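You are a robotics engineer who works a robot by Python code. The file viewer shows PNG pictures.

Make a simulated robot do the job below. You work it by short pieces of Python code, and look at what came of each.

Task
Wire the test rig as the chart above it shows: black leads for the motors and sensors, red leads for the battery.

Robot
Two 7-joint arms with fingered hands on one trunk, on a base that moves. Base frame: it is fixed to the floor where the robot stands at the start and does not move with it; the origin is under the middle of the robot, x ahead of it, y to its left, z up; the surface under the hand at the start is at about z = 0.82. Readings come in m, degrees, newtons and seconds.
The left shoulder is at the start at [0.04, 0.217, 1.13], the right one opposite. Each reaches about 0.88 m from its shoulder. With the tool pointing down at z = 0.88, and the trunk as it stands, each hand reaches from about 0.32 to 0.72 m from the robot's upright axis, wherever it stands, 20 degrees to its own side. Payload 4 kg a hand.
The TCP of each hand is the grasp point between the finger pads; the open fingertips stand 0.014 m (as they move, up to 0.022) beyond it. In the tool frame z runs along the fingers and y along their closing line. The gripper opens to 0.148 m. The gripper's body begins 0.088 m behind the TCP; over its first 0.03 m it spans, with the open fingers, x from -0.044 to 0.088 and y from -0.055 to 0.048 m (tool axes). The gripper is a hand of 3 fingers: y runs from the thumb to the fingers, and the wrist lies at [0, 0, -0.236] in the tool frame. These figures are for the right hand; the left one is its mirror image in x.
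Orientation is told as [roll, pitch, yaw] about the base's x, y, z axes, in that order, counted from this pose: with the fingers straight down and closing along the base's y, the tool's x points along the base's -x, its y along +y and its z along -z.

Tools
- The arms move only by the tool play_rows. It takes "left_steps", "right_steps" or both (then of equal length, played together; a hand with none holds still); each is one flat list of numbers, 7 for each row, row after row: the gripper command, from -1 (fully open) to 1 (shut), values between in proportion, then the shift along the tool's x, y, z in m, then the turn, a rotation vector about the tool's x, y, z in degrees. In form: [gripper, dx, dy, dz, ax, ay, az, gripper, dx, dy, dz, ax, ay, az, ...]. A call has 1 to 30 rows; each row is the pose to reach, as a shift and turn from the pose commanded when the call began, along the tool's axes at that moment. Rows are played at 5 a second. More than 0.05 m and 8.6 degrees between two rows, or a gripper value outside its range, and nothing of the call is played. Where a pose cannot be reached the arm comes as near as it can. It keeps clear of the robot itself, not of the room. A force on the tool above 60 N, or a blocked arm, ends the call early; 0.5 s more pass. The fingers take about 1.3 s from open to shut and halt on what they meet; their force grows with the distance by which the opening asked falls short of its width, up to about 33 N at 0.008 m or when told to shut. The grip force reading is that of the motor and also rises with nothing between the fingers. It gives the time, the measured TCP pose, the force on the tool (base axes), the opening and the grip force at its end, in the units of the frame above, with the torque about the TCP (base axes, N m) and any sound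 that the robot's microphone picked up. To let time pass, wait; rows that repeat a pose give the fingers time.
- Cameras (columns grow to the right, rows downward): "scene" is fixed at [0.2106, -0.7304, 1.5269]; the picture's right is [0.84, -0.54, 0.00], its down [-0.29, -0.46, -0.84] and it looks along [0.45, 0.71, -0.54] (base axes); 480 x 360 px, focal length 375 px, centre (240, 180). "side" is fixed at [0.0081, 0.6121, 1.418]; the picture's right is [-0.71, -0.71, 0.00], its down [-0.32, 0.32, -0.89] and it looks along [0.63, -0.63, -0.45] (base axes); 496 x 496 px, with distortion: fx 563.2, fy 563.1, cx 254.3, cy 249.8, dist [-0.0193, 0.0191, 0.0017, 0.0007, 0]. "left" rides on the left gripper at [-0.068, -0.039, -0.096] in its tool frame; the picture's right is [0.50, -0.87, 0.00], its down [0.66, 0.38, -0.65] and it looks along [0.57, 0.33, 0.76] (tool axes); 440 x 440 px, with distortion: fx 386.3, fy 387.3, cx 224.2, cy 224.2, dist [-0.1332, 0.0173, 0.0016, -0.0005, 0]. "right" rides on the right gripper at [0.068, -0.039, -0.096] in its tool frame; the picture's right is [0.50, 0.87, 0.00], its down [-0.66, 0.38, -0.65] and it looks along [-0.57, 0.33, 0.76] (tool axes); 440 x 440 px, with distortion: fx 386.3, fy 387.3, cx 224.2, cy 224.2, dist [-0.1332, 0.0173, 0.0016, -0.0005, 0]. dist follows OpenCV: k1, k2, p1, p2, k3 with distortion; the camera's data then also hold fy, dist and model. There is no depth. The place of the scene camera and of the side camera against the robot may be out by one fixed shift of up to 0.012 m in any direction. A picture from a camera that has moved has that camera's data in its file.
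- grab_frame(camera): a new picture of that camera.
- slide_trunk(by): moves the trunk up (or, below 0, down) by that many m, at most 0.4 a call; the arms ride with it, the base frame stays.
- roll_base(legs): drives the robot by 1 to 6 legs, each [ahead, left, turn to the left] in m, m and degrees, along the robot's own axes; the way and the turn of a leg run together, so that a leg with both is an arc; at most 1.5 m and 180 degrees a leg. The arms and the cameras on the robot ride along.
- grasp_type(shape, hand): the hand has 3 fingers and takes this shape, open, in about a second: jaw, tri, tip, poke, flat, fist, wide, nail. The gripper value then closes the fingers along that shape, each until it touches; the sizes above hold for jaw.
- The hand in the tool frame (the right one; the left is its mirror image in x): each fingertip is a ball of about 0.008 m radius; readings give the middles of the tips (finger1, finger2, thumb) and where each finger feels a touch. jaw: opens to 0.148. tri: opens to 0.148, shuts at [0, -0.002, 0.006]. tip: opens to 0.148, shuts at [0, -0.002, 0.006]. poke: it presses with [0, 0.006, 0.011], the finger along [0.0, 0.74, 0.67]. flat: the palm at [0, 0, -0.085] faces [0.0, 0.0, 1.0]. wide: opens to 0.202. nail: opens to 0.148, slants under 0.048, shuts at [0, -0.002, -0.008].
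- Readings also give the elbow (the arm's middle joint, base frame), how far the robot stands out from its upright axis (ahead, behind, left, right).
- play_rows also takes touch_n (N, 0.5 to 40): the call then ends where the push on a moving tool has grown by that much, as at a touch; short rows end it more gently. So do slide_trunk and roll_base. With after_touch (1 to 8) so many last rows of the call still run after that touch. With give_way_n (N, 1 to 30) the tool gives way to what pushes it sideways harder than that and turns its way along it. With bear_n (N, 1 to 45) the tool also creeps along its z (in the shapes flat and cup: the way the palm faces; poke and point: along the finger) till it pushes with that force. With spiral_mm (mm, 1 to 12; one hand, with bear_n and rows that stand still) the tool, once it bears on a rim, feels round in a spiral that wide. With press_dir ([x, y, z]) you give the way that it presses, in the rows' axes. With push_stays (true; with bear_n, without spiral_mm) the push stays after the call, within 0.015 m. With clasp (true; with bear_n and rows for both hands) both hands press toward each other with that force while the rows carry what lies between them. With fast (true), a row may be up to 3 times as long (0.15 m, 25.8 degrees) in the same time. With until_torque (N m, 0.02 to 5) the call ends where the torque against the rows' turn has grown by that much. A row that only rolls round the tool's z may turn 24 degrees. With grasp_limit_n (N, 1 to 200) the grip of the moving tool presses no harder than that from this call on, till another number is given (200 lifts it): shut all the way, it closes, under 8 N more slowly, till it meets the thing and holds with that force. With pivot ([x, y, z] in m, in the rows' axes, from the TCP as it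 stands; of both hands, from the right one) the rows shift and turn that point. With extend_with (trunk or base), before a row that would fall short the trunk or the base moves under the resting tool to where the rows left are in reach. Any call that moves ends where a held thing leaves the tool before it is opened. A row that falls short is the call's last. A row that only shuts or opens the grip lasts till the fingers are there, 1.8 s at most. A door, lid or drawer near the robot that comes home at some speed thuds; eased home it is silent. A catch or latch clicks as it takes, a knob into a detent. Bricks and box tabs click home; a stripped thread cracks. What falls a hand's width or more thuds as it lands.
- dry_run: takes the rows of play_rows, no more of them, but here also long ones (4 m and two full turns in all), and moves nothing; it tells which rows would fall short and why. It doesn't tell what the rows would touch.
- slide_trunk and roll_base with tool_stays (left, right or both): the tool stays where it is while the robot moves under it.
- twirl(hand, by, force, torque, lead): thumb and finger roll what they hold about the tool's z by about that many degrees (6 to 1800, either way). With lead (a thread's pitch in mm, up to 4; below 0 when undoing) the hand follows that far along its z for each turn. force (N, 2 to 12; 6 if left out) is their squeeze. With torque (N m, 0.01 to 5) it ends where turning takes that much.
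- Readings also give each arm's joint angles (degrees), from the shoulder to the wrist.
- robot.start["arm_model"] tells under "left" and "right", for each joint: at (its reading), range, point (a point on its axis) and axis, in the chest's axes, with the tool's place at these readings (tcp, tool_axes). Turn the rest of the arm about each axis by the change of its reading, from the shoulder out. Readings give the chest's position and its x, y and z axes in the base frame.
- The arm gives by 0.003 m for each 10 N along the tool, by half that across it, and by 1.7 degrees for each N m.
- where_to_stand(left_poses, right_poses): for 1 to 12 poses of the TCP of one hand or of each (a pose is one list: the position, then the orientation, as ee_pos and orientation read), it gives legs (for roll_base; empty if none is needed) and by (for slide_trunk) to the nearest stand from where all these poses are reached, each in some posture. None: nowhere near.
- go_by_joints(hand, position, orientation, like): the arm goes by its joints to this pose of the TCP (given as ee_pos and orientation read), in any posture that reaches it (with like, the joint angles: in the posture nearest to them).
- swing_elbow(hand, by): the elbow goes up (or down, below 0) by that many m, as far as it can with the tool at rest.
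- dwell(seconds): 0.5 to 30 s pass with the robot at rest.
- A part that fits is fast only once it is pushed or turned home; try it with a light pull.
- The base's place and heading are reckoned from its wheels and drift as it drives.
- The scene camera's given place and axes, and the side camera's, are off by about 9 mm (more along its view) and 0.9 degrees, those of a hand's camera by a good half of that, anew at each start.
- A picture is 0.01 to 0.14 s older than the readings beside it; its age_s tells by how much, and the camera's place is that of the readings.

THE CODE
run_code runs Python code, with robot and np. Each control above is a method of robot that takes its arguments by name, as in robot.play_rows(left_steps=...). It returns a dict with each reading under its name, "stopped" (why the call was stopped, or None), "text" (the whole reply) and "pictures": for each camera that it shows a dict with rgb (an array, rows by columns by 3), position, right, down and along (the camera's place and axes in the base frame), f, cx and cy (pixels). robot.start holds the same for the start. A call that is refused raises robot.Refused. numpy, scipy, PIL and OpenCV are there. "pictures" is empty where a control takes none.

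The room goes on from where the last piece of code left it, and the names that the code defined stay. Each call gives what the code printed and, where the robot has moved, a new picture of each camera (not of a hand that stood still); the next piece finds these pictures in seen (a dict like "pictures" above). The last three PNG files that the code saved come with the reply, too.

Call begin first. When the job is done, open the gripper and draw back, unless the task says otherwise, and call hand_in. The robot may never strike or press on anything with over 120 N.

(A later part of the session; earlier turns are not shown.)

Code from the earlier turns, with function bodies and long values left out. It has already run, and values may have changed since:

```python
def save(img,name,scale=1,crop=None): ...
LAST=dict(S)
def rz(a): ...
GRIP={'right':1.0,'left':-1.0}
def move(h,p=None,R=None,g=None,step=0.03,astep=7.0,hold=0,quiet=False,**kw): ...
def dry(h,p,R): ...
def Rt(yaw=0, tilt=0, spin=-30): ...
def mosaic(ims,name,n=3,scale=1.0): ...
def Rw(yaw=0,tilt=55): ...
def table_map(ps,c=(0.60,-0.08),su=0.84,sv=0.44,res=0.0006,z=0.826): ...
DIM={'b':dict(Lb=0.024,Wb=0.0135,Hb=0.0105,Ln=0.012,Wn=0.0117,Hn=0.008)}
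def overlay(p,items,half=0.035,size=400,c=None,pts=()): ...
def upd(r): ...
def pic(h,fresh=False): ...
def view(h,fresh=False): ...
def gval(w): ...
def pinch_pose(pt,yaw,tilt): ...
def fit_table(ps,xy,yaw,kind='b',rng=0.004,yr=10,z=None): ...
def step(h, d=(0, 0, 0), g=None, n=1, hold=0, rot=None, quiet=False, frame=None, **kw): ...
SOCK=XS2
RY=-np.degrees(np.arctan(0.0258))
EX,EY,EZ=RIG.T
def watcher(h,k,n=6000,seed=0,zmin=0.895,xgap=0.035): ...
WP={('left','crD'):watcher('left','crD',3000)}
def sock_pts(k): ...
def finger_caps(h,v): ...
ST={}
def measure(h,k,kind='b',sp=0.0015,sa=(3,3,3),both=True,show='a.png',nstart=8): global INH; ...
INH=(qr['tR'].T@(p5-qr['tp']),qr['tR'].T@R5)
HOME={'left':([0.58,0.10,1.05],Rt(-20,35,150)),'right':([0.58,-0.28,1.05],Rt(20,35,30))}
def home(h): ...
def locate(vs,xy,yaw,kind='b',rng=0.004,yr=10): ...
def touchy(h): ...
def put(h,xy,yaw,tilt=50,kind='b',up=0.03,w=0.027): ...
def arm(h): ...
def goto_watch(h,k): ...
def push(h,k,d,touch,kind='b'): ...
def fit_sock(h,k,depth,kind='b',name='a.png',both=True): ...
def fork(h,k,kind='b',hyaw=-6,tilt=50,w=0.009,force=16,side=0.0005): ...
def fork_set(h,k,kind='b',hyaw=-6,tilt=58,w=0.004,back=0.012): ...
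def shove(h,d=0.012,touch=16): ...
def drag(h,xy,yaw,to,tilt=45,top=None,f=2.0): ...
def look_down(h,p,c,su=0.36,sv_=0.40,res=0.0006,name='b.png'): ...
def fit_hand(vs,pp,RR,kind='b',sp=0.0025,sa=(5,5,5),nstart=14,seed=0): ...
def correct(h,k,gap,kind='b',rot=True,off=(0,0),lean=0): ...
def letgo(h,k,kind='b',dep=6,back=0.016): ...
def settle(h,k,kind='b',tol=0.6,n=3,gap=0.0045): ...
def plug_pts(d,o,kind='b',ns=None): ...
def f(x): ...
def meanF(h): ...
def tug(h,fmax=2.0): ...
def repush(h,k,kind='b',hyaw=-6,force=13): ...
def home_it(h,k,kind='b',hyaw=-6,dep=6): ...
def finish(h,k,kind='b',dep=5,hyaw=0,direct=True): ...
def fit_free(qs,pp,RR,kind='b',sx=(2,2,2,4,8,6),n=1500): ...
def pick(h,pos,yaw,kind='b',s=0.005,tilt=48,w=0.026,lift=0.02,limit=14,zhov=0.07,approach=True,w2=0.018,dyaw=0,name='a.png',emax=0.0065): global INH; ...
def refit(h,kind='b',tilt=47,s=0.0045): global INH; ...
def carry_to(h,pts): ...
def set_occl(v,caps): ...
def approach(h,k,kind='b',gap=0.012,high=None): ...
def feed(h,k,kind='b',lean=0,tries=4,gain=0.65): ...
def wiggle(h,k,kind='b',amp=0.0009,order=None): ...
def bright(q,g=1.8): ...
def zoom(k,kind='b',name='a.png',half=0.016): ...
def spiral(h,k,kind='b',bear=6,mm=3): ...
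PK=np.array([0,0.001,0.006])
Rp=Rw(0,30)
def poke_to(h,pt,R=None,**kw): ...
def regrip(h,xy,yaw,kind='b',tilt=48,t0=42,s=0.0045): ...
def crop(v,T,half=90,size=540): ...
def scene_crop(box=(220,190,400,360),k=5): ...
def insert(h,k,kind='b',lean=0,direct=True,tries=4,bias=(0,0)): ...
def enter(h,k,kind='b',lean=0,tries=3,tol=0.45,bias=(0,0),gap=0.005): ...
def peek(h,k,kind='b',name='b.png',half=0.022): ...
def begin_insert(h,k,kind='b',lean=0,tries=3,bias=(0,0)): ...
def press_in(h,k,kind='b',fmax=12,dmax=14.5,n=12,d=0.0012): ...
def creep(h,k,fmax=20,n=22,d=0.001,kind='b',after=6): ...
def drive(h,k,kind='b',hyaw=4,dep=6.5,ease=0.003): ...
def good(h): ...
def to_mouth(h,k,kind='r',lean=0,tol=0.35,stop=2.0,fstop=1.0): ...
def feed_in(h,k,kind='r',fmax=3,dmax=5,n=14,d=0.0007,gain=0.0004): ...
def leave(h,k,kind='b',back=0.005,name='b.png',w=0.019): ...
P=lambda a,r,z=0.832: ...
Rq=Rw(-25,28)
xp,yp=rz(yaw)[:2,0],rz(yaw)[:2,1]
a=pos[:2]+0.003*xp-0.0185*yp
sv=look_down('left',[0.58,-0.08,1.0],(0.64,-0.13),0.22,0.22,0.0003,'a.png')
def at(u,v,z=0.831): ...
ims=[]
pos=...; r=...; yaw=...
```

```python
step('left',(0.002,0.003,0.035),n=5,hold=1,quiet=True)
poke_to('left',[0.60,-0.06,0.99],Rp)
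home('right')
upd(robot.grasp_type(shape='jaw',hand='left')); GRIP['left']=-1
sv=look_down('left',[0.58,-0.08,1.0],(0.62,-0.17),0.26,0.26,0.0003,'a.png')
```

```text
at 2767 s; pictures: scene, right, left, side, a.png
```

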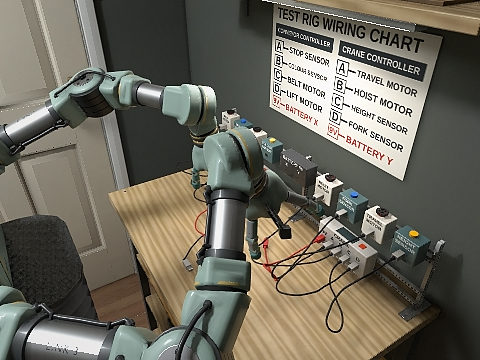

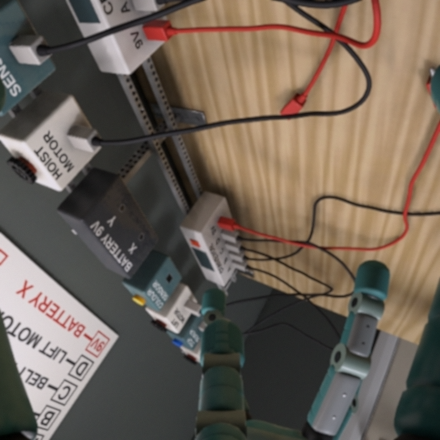

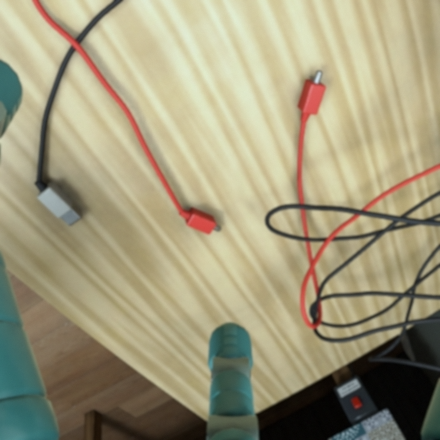

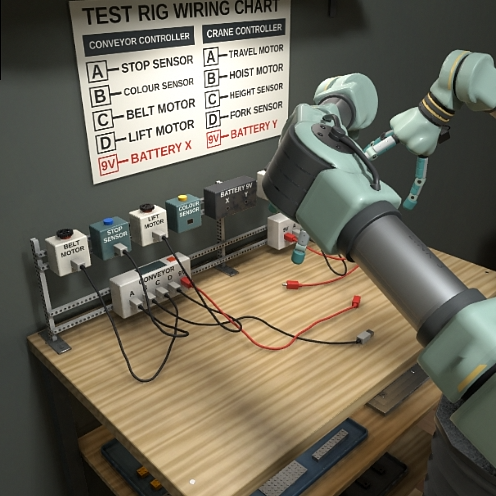

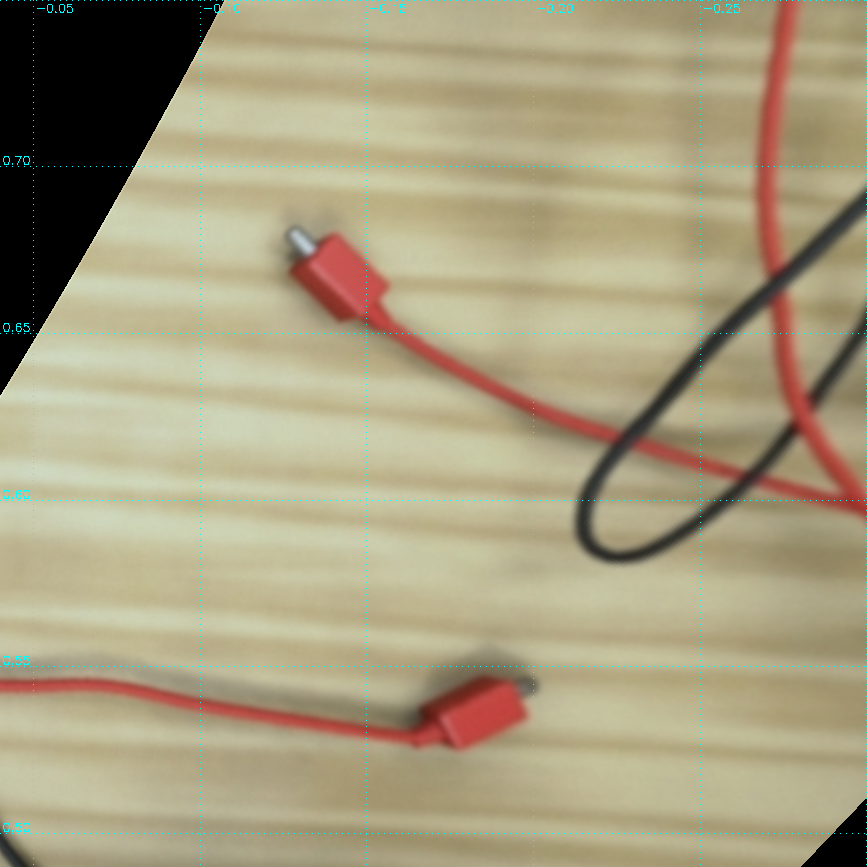

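```python
pos,yaw,vv=locate(sv,(0.669,-0.139),42,'r',0.005,12)
step('left',g=gval(0.025),hold=4,quiet=True)
t=dry('left',*pinch_pose([pos[0]+0.005,pos[1]+0.005,0.828],yaw-22,49)); print(t[:300])
if 'every row' in t:
    move('left',*pinch_pose([0.655,-0.09,0.90],10,49),quiet=True)
    move('left',*pinch_pose([0.66,-0.10,0.853],15,49),step=0.01,quiet=True)
    ok=pick('left',pos,yaw,'r',s=0.008,tilt=48,w=0.025,limit=14,lift=0.012,Fd=6,dyaw=-22,approach=False,name='c.png',w2=0.019)
    print(ok,good('left')); arm('left')
```

```text
located [ 0.6577 -0.1496  0.8267] 44.5 740 1
left hand would fall short: row 6 (row 6: joint 2 at its end (1 is at the shoulder); short by 0.016 m and 3.0 degrees; no clear posture reaches the last pose from here; it does with the base 0.1 m ahead and 0.0 to the left; it does with the tool turned by [-2.0, -12.0, -8.0] degrees about the base a
at 2770 s; pictures: scene, left, side
```

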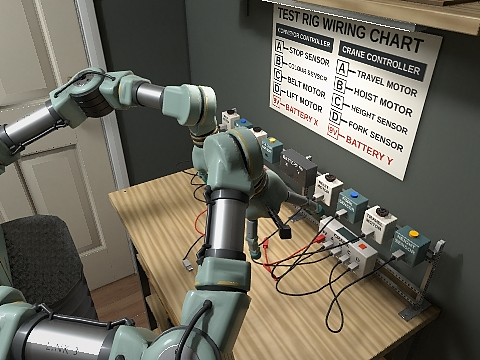

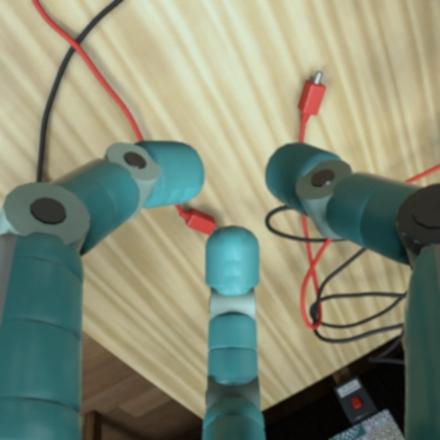

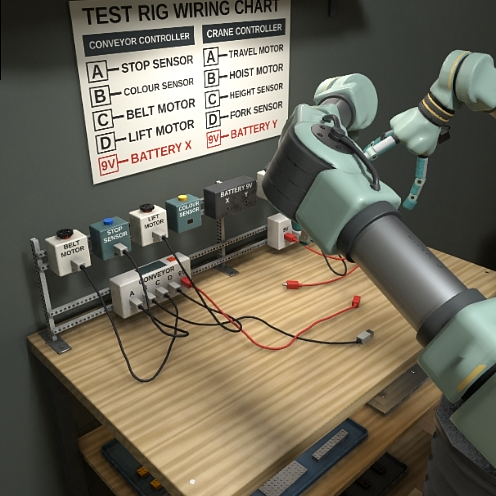

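```python
pk=pos+rz(yaw)@[0.011,0,0]; pk[2]=0.826
for yw,tl in [(18,50),(14,50),(10,49),(5,48),(0,48)]:
    print(yw,tl,dry('left',*pinch_pose(pk,yw,tl))[:130].replace('\n',' '))
```

```text
18 50 every row is in reach left fingertips at the last pose, as now bent (base frame): [[0.658, -0.125, 0.825], [0.67, -0.159, 0.825], 
14 50 every row is in reach left fingertips at the last pose, as now bent (base frame): [[0.66, -0.125, 0.825], [0.668, -0.16, 0.825], [
10 49 every row is in reach left fingertips at the last pose, as now bent (base frame): [[0.661, -0.125, 0.825], [0.667, -0.16, 0.825], 
5 48 every row is in reach left fingertips at the last pose, as now bent (base frame): [[0.662, -0.124, 0.825], [0.666, -0.16, 0.825], 
0 48 every row is in reach left fingertips at the last pose, as now bent (base frame): [[0.664, -0.124, 0.825], [0.664, -0.16, 0.825],
at 2770 s; pictures: scene, side
```

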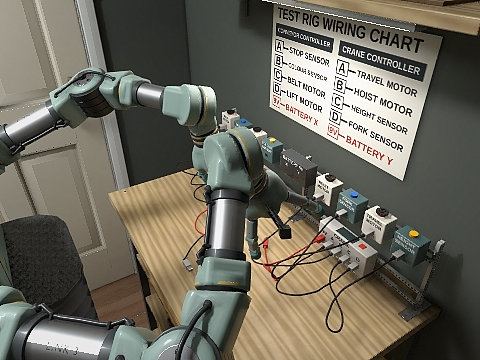

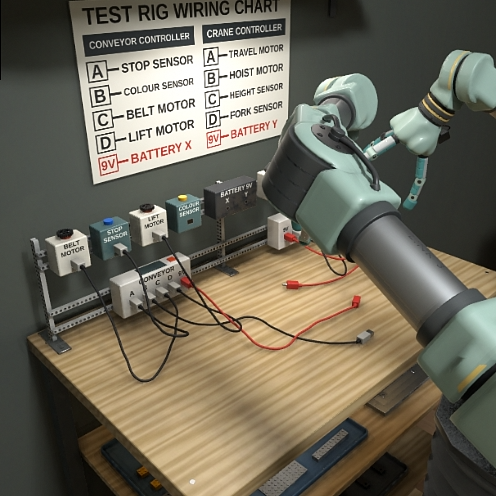

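```python
move('left',*pinch_pose([0.655,-0.09,0.90],8,49),quiet=True)
move('left',*pinch_pose([0.665,-0.10,0.853],12,49),step=0.01,quiet=True)
ok=pick('left',pos,yaw,'r',s=0.011,tilt=48,w=0.027,limit=14,lift=0.012,Fd=6,dyaw=15-yaw,approach=False,name='c.png',w2=0.022)
print(ok,good('left')); arm('left')
```

```text
located [ 0.657  -0.15    0.8267] 40.7 426 1
 located [ 0.6575 -0.1495  0.8267] 40.8 569 1
 pinch in plug frame [ 9.9 -0.3  2.6] left_touch: [[-0.0193, 0.0162, 0.0122], [0.0185, 0.0144, 0.0129], -]
 down2 left_touch: [[-0.0184, 0.0169, 0.0115], [0.0191, 0.0165, 0.0107], -] F 2.5 dz 0.000875
  shut F 3.26 0.0059 [[-0.0136, 0.006, 0.0062], [0.0122, 0.0039, 0.0049], [-0.0003, -0.0061, 0.0045]]
 held w 0.0034 13.7 [[-0.0085, -0.0008, 0.0043], [0.0098, 0.0048, 0.0052], [0.0004, 0.0013, 0.0019]] left_touch: [[-0.0046, 0.0006, 0.0094], [0.0059, 0.0057, 0.0086], -]
 in hand 51.2 [-0.4, -1.9, -1.8, 2.9, 3.2, 0.9] tips in plug [11.9 -1.4  7.5]
True False
left [93.4, -20.1, -111.6, 53.2, 82.2, -88.5, -56.2] elbow [0.3712, 0.0641, 1.0772]
at 2789 s; pictures: scene, left, side, c.png
```

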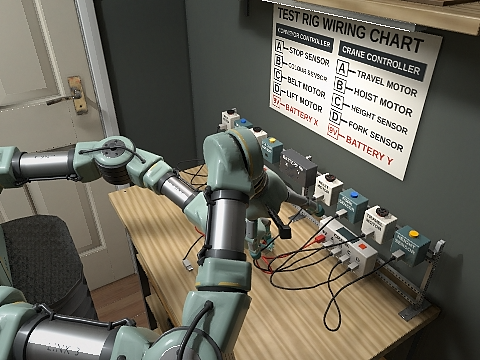

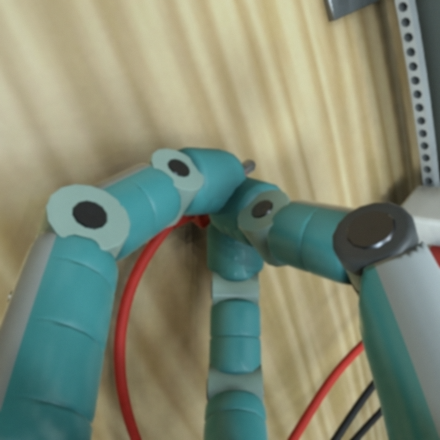

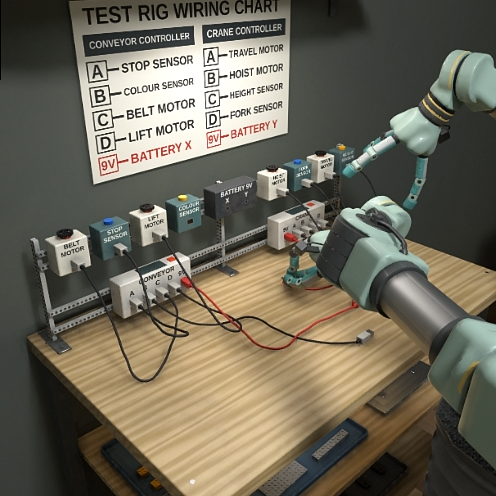

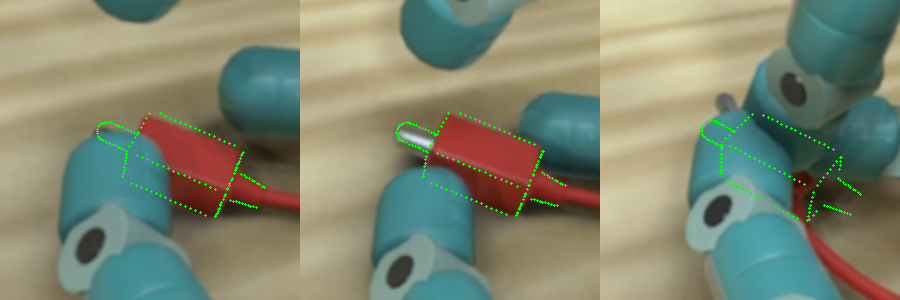

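```python
step('left',(0,0,-0.005),n=3,quiet=True,touch_n=2)
r=step('left',(-0.005,0.06,0),rot=(0,0,-15),n=14,hold=2,quiet=True,touch_n=3); print(r['stopped'],LAST['left_width'],touchy('left'))
r=step('left',(0,0,-0.006),n=5,quiet=True,touch_n=1.5)
step('left',(0,0,0.002),g=gval(0.027),n=2,hold=4,quiet=True); step('left',(0,0.005,0.04),n=6,quiet=True)
move('left',*pinch_pose([0.62,-0.04,0.96],0,45),quiet=True)
sv=look_down('left',[0.58,-0.03,1.0],(0.63,-0.13),0.26,0.26,0.0003,'a.png')
```

```text
None 0.001 left_touch: [[-0.0056, 0.0005, 0.0094], [0.0061, 0.0056, 0.0091], -]
at 2802 s; pictures: scene, left, side, a.png
```

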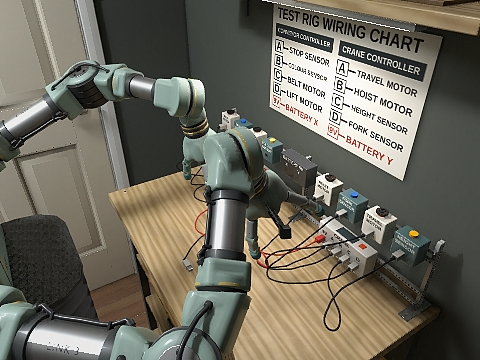

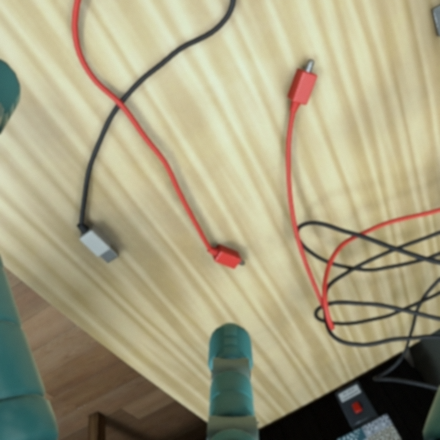

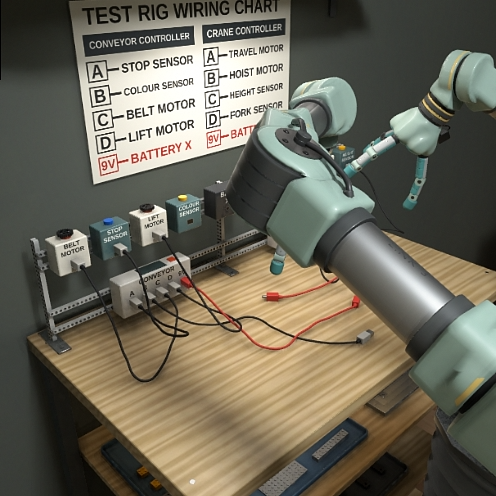

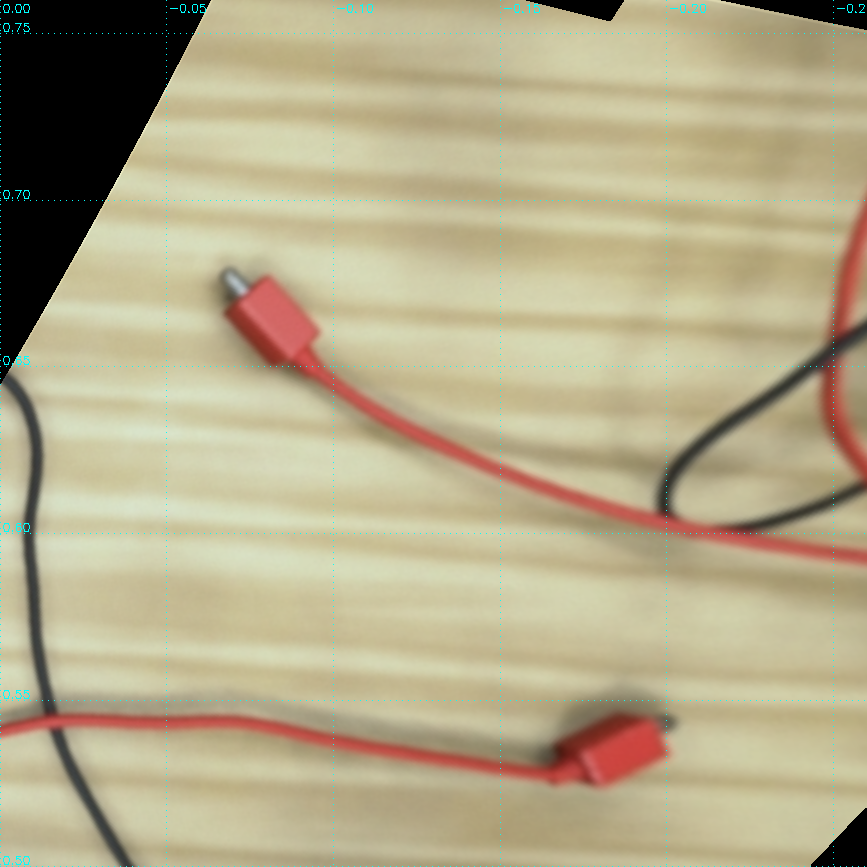

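```python
pos,yaw,vv=locate(sv,(0.666,-0.078),40,'r',0.005,12)
move('left',[0.56,0.16,1.08],HOME['left'][1],quiet=True)
step('right',g=gval(0.024),hold=4,quiet=True)
move('right',*pinch_pose([0.60,-0.13,1.03],yaw-8,47),quiet=True); arm('right')
if LAST['right_elbow'][2]<1.12: upd(robot.swing_elbow(hand='right',by=float(1.16-LAST['right_elbow'][2]))); arm('right')
move('right',*pinch_pose([0.625,-0.085,0.93],yaw-8,47),quiet=True)
ok=pick('right',pos,yaw,'r',s=0.0045,tilt=47,w=0.024,limit=15,lift=0.02,Fd=6,dyaw=-6,stages=(0.0145,0.011),name='c.png')
print(ok,good('right')); arm('right')
```

```text
located [ 0.6544 -0.0889  0.8267] 41.5 726 1
right [76.7, 35.6, -43.4, 108.3, 100.4, -107.3, -119.9] elbow [0.3458, -0.4115, 1.0232]
right [107.7, 45.8, -90.6, 108.3, 98.0, -67.0, -125.7] elbow [0.3046, -0.4541, 1.1558]
 located [ 0.6566 -0.0868  0.8267] 42.1 382 1
 located [ 0.6557 -0.0875  0.8267] 42.1 535 1
 pinch in plug frame [5.7 1.4 2.5] right_touch: [[0.0146, 0.0139, 0.0142], [-0.0171, 0.0146, 0.0118], -]
 down2 right_touch: [[0.014, 0.0138, 0.0117], [-0.0136, 0.0138, 0.0132], -] F 3.43 dz 0.0006425
  stage 0.0145 F 1.87 -> 5.28 0.0155 [[0.0133, 0.0071, 0.0061], [-0.0133, 0.0078, 0.0053], [-0.0001, -0.0153, 0.0062]] right_touch: [[0.0108, 0.0116, 0.0113], [-0.0136, 0.0124, 0.0093], -]
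  stage 0.011 F 2.57 -> 4.06 0.0142 [[0.0105, 0.004, 0.0041], [-0.012, 0.0035, 0.0038], [-0.0004, -0.0083, 0.0025]] right_touch: [[0.0062, 0.0046, 0.0041], [-0.0075, 0.004, 0.0049], [-0.0004, -0.0053, 0.007]]
  shut F 4.78 0.0142 [[0.0105, 0.004, 0.0041], [-0.012, 0.0035, 0.0038], [-0.0011, -0.0073, 0.0025]]
 held w 0.0137 15.1 [[0.0108, 0.0043, 0.004], [-0.0119, 0.0051, 0.0043], [-0.0011, -0.0073, 0.0025]] right_touch: [[0.0061, 0.0047, 0.0043], [-0.0072, 0.005, 0.0036], [-0.0001, -0.0025, 0.0068]]
 in hand 186.9 [-0.5, 2.8, 0.8, 3.4, -1.4, 5.8] tips in plug [4.4 0.2 4.2]
True True
right [85.7, 36.3, -94.2, 95.8, 72.2, -49.3, -130.1] elbow [0.3515, -0.4099, 1.0503]
at 2836 s; pictures: scene, right, left, side, c.png
```

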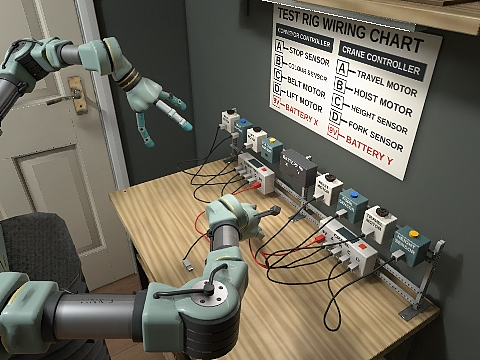

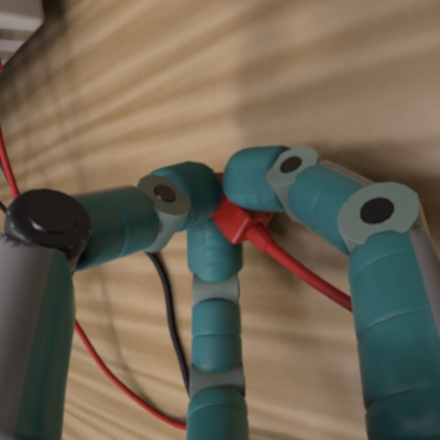

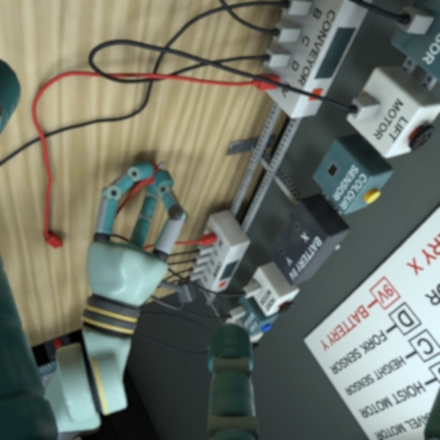

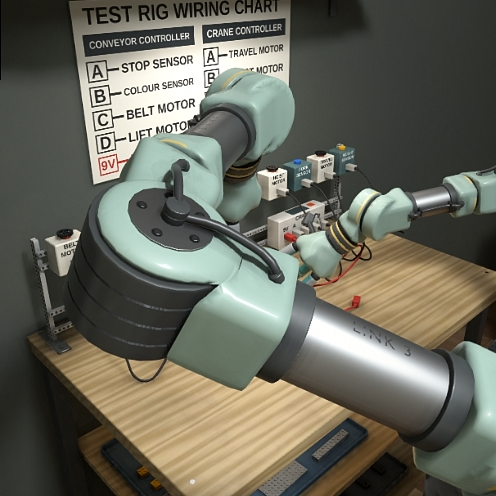

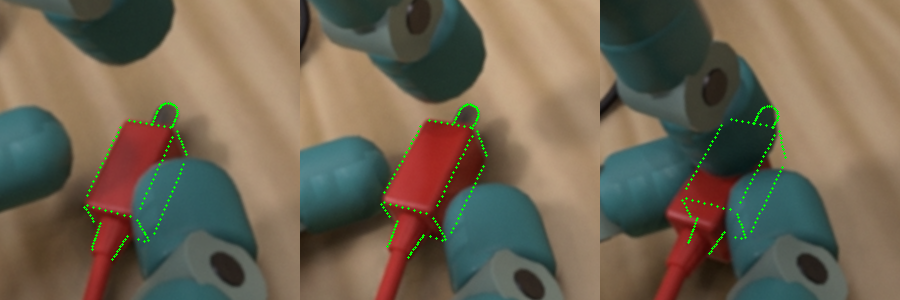

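```python
put('right',(0.67,-0.07),25,tilt=47,up=0.02,w=0.026)
pos,y2,vv=locate([view('right')],(0.675,-0.066),30,'r',rng=0.009,yr=22)
mosaic([overlay(vv[0],[(pos,rz(y2),DIM['r'],'r')],0.04,400)],'b.png',1)
```

```text
put [-1.697   0.8182  0.231 ] right_touch: [[0.0057, 0.0048, 0.0048], [-0.0063, 0.0047, 0.0033], [-0.0002, -0.0035, 0.0077]]
 located [ 0.6579 -0.0664  0.8267] 38.3 261 1
at 2844 s; pictures: scene, right, side, b.png
```

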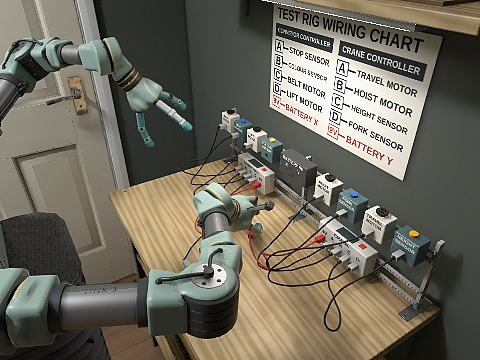

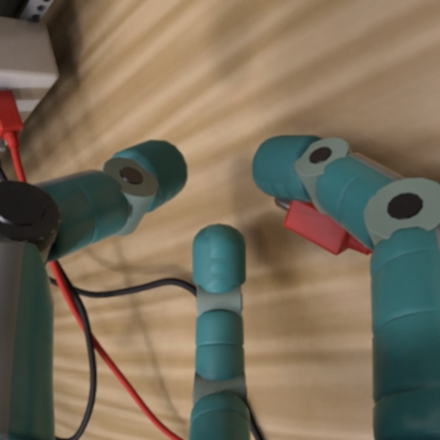

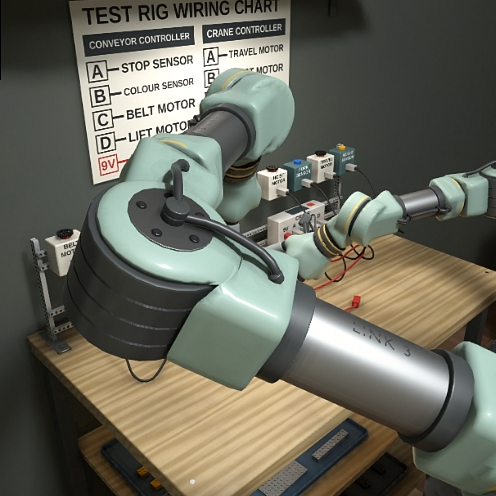

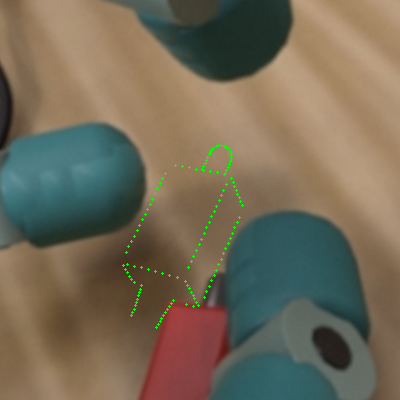

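```python
step('right',(-0.02,-0.01,0.04),n=5,hold=1,quiet=True)
step('right',g=gval(0.06),hold=4,quiet=True)
v=view('right'); save(table_map([pic('right')],(0.65,-0.09),0.12,0.12,0.00025),'a.png')
pos,y2,vv=locate([v],(0.655,-0.088),38,'r',rng=0.010,yr=20)
mosaic([overlay(vv[0],[(pos,rz(y2),DIM['r'],'r')],0.04,400)],'b.png',1)
```

```text
located [ 0.6317 -0.0885  0.8267] 26.4 311 1
at 2847 s; pictures: scene, right, side, a.png, b.png
```

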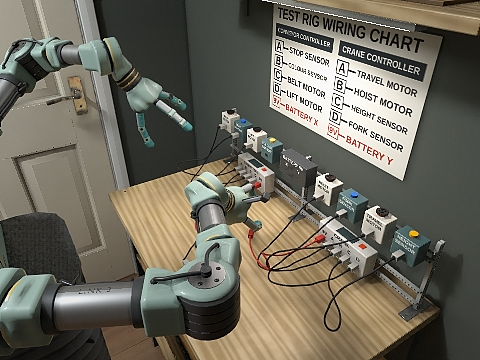

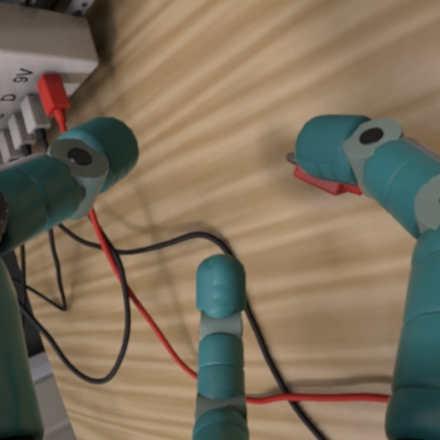

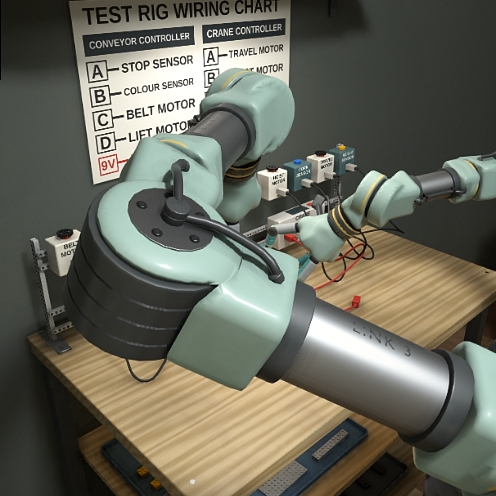

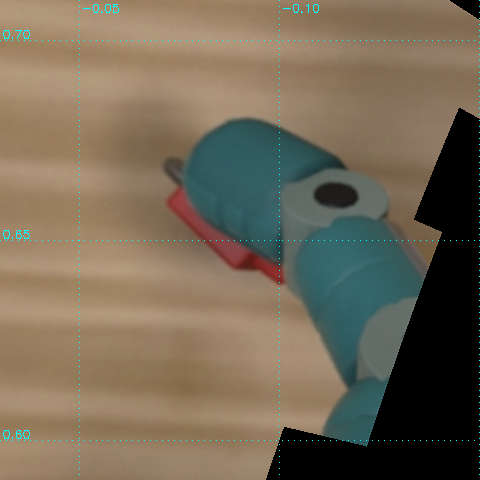

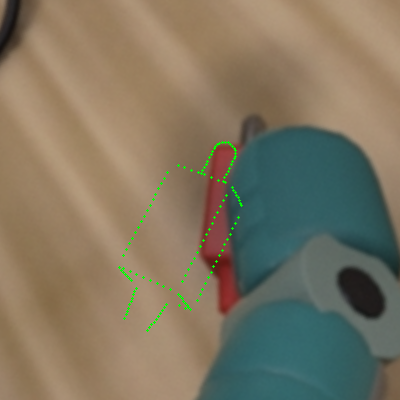

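```python
move('right',*pinch_pose([0.635,-0.105,0.875],40,47),g=gval(0.04),quiet=True,hold=3)
v=view('right'); pos,y2,vv=locate([v],(0.658,-0.084),42,'r',rng=0.007,yr=14)
mosaic([overlay(vv[0],[(pos,rz(y2),DIM['r'],'r')],0.04,400)],'b.png',1)
```

```text
located [ 0.6459 -0.0958  0.8267] 46.4 337 1
at 2849 s; pictures: scene, right, side, b.png
```

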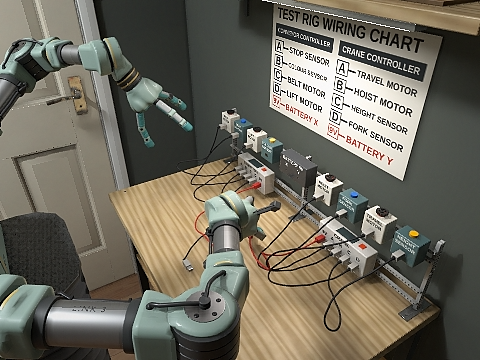

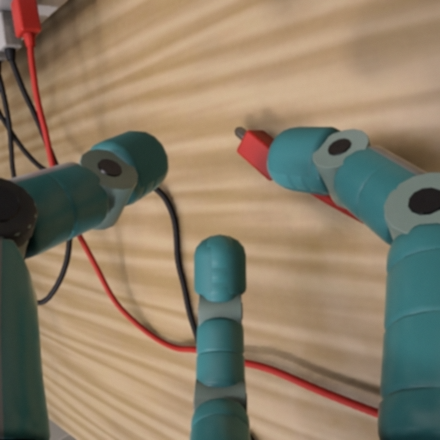

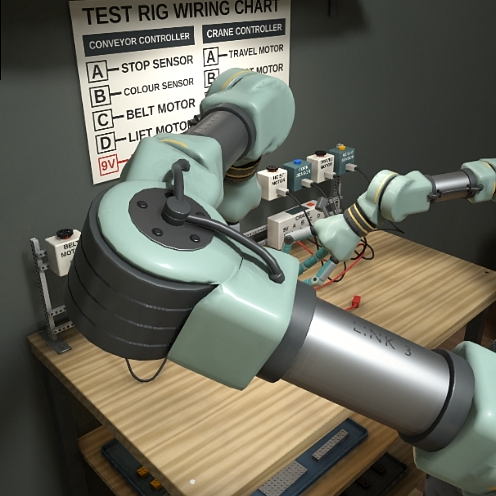

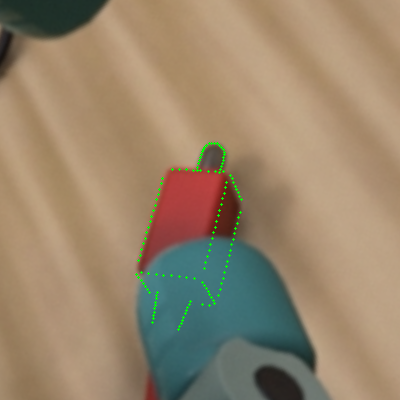

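```python
step('right',g=gval(0.024),hold=4,quiet=True)
ok=pick('right',pos,y2,'r',s=0.0035,tilt=47,w=0.024,limit=16,lift=0.02,Fd=7,dyaw=-3,approach=False,name='c.png')
print(ok,good('right')); arm('right')
```

```text
located [ 0.6456 -0.0947  0.8267] 44.2 399 1
 located [ 0.6461 -0.0944  0.8267] 45.7 557 1
 pinch in plug frame [ 4.3 -1.2  2.7] right_touch: [[0.0155, 0.014, 0.0132], [-0.0129, 0.0133, 0.0148], -]
 down2 right_touch: [[0.0122, 0.0134, 0.0136], [-0.0129, 0.0128, 0.014], -] F 3.1 dz 0.000975
  shut F 2.64 0.0079 [[0.0107, 0.0045, 0.0066], [-0.0122, 0.004, 0.0043], [-0.0008, -0.0064, 0.0039]]
 held w 0.0077 16.6 [[0.0105, 0.0051, 0.0051], [-0.0122, 0.0049, 0.0063], [0.0007, -0.0057, 0.0026]] right_touch: [[0.0057, 0.0051, 0.0055], [-0.0072, 0.0048, 0.0064], [-0.0007, -0.0011, 0.0072]]
 in hand 293.9 [-0.0, 1.2, -1.1, 3.9, 1.1, 0.7] tips in plug [3.9 0.1 3.7]
True True
right [85.3, 39.0, -93.1, 95.6, 80.4, -45.7, -144.6] elbow [0.3431, -0.4213, 1.0484]
at 2866 s; pictures: scene, right, side, c.png
```

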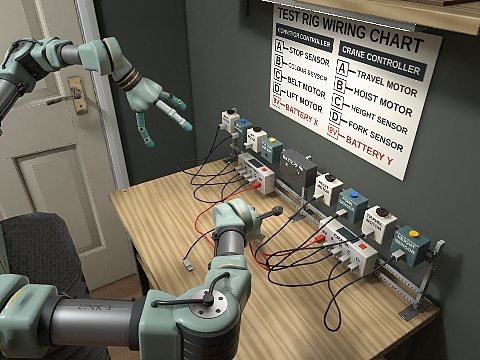

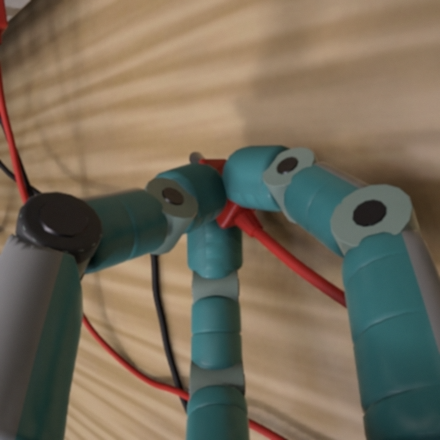

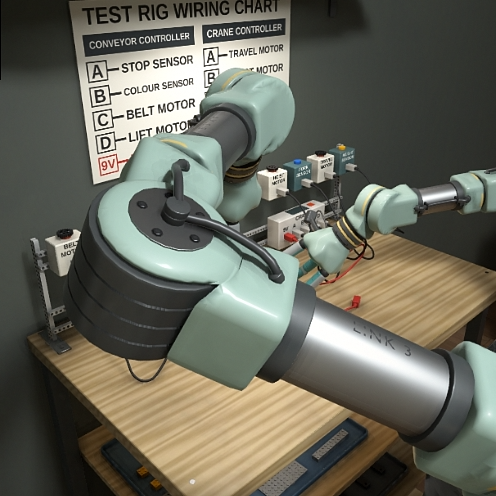

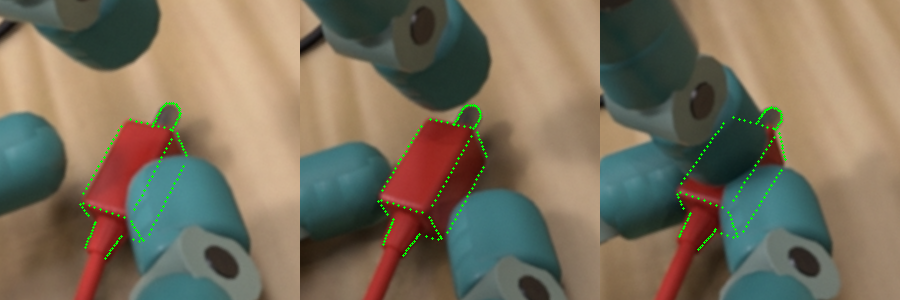

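```python
ok=carry_to('right',[([0.655,-0.10,0.90],28),([0.67,-0.115,0.97],10),([0.70,-0.121,0.995],RY),([0.725,-0.121,0.99],RY)]); print(ok,good('right'),LAST['right_fingertips'])
WP[('left','batY')]=watcher('left','batY',3000,zmin=1.0); t=dry('left',*WP[('left','batY')]); print(t)
scene_crop((200,150,400,330),4).save('a.png')
```

```text
at [0.655, -0.1, 0.9] F [ 0.04 -0.15  0.05] w 0.0067
 at [0.67, -0.115, 0.97] F [-0.13 -0.27  0.07] w 0.0064
 at [0.7, -0.121, 0.995] F [ 0.07 -0.23 -0.36] w 0.0063
 at [0.725, -0.121, 0.99] F [-0.01 -0.12 -0.22] w 0.0063
True True [[0.0105, 0.0051, 0.0051], [-0.0122, 0.0049, 0.0063], [0.0002, -0.0062, 0.0039]]
batY cost 1.41 [ -0.0959   0.1181   0.0975  75.      54.5769 112.9657] cam-T [-0.1186  0.2397  0.0896] uv [316.8978  45.2339]
every row is in reach
left fingertips at the last pose, as now bent (base frame): [[0.596, 0.002, 1.039], [0.669, -0.058, 1.145], [0.735, 0.029, 1.053]]
at 2877 s; pictures: scene, right, side, a.png
```

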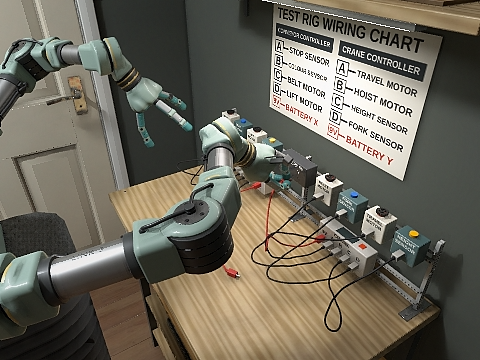

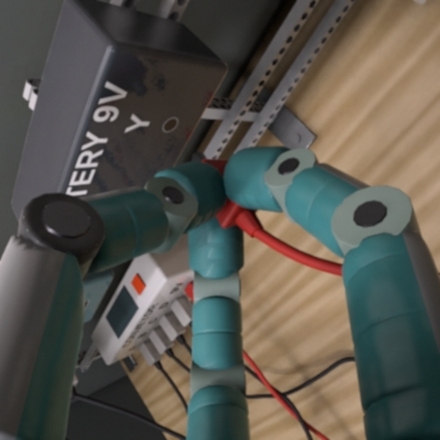

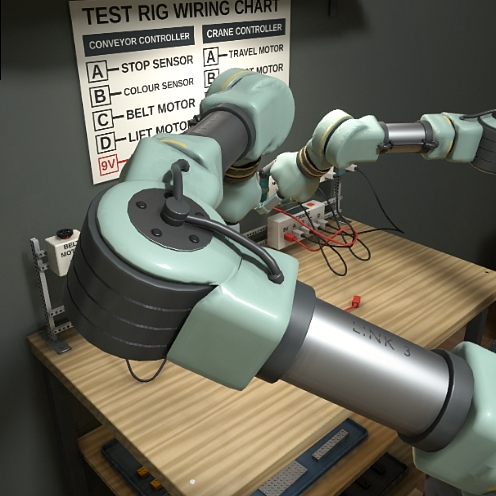

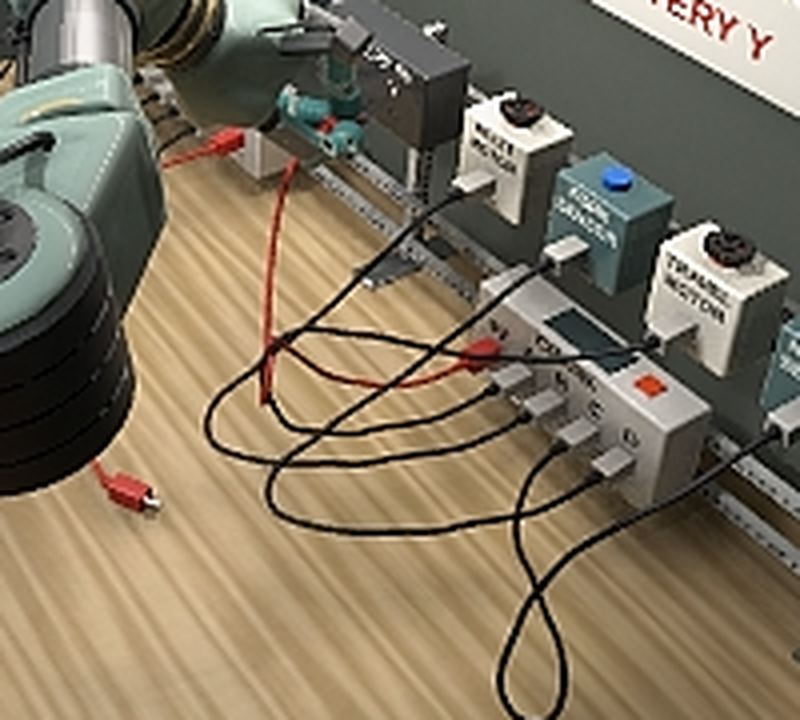

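```python
step('right',-EX*0.012,n=3,quiet=True)
goto_watch('left','batY'); refit('right','r',tilt=47,s=0.004)
approach('right','batY','r',gap=0.013)
D0=dict(DIM['r']); D1=dict(D0,Wb=D0['Hb'],Hb=D0['Wb']); I0=INH; ims=[]
for D in (D0,D1):
    DIM['r']=D; INH=I0; measure('right','batY','r',0.0025,(6,5,5),show=None,nstart=14,spx=0.0015); ims+=ST['im']
DIM['r']=D0; mosaic(ims,'a.png',2,0.9)
```

```text
in hand 297.2 [0.2, -0.9, 0.9, -0.0, -2.7, -2.9] tips in plug [4.3 0.6 3.3]
 ncc [0.84, 0.83] sh [[-0.1, -0.0, -0.1], [0.0, -0.0, 0.1]] fit [(447.8, [-0.4, -1.6, -1.5, -6.9, 3.2, -2.4]), (446.5, [-0.5, -1.2, -1.3, -6.0, 3.3, -1.4])]
 tip [-13.54  -1.09  -2.02] ang [-6.9  2.9 -2.2] tips in plug [4.4 0.6 3.7]
 ncc [0.84, 0.83] sh [[-0.1, -0.0, -0.1], [0.1, -0.0, 0.1]] fit [(476.2, [-0.8, 1.3, -1.4, 10.0, 2.1, 1.6]), (475.9, [-1.1, 1.4, -1.6, 9.3, 3.7, 2.6])]
 tip [-13.92   2.17  -1.87] ang [10.   1.9  1.8] tips in plug [5.  0.7 3.9]
at 2884 s; pictures: scene, right, left, side, a.png
```

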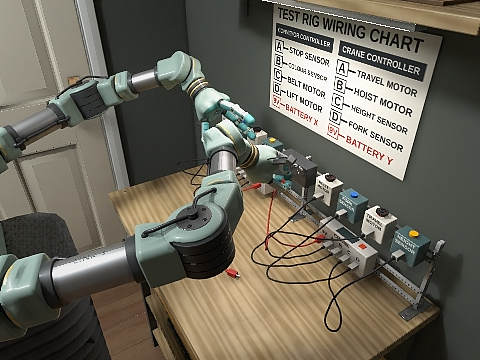

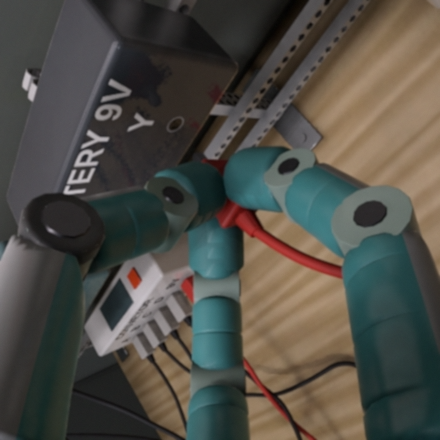

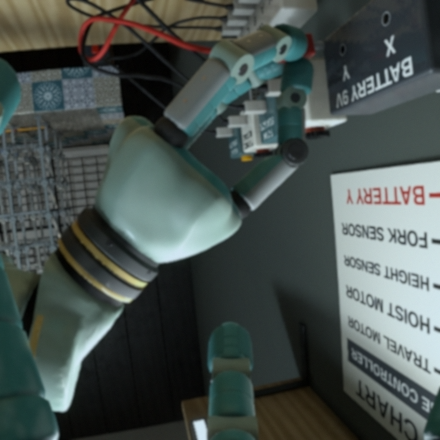

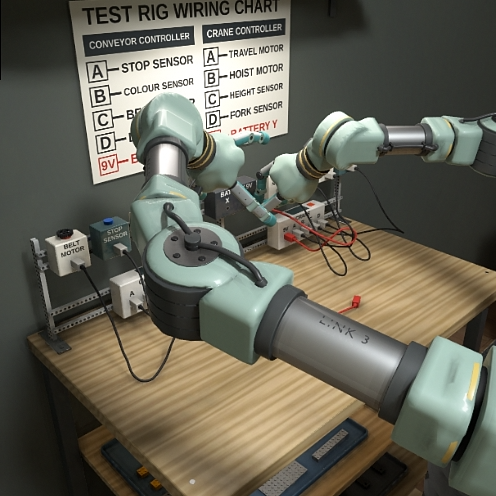

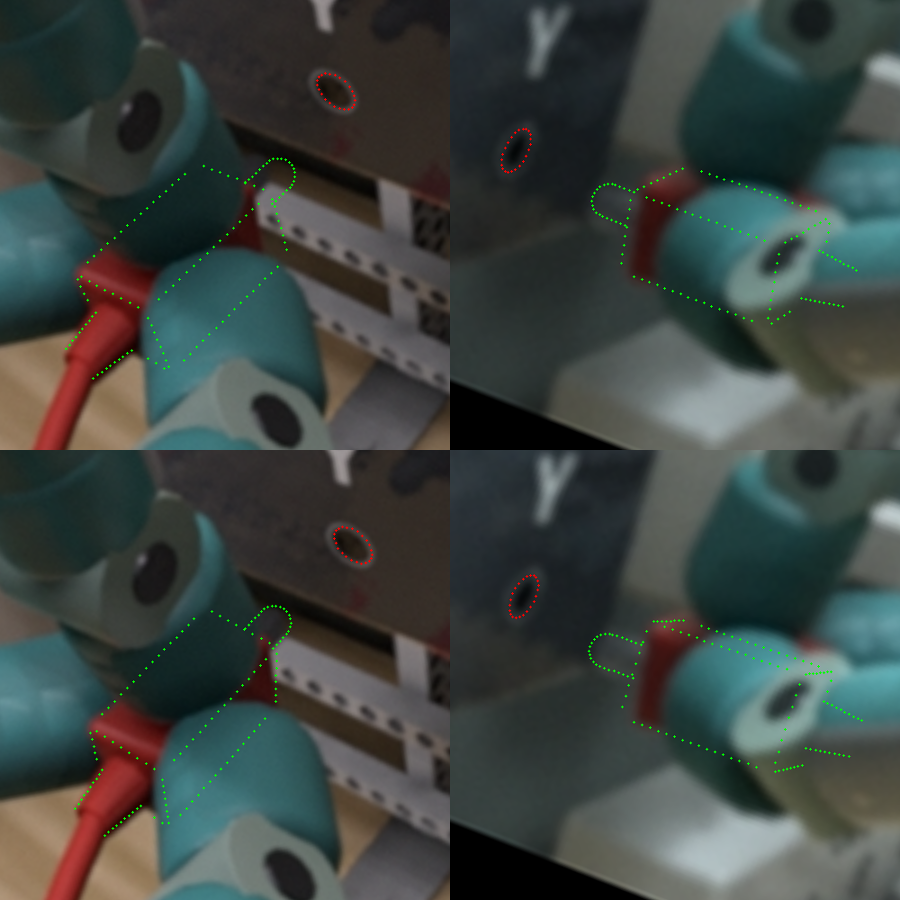

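```python
def gam(q,g=0.5,lo=None):
    q=dict(q); a=q['rgb'].astype(float)/255; q['rgb']=np.clip(a**g*330-30,0,255).astype(np.uint8); return q
def avg_view(h,n=4):
    vs=[view(h,True)]+[None]*(n-1); acc=vs[0]['rgb'].astype(float)
    for i in range(n-1): acc+=robot.grab_frame(camera=h)['pictures'][h]['rgb']
    v=dict(vs[0]); v['rgb']=(acc/n).round().astype(np.uint8); return v
qs=ST['qs']; c=SOCK['batY']-EX*0.016
DIM['r']=D1
mosaic([overlay(gam(q),[(ST['p'],ST['R'],D1,'r')] if o else [],0.02,500,c=c,pts=[(sock_pts('batY'),(255,0,0))] if o else []) for o in (0,1) for q in qs],'a.png',2)
```

```text
at 2884 s; pictures: a.png
```

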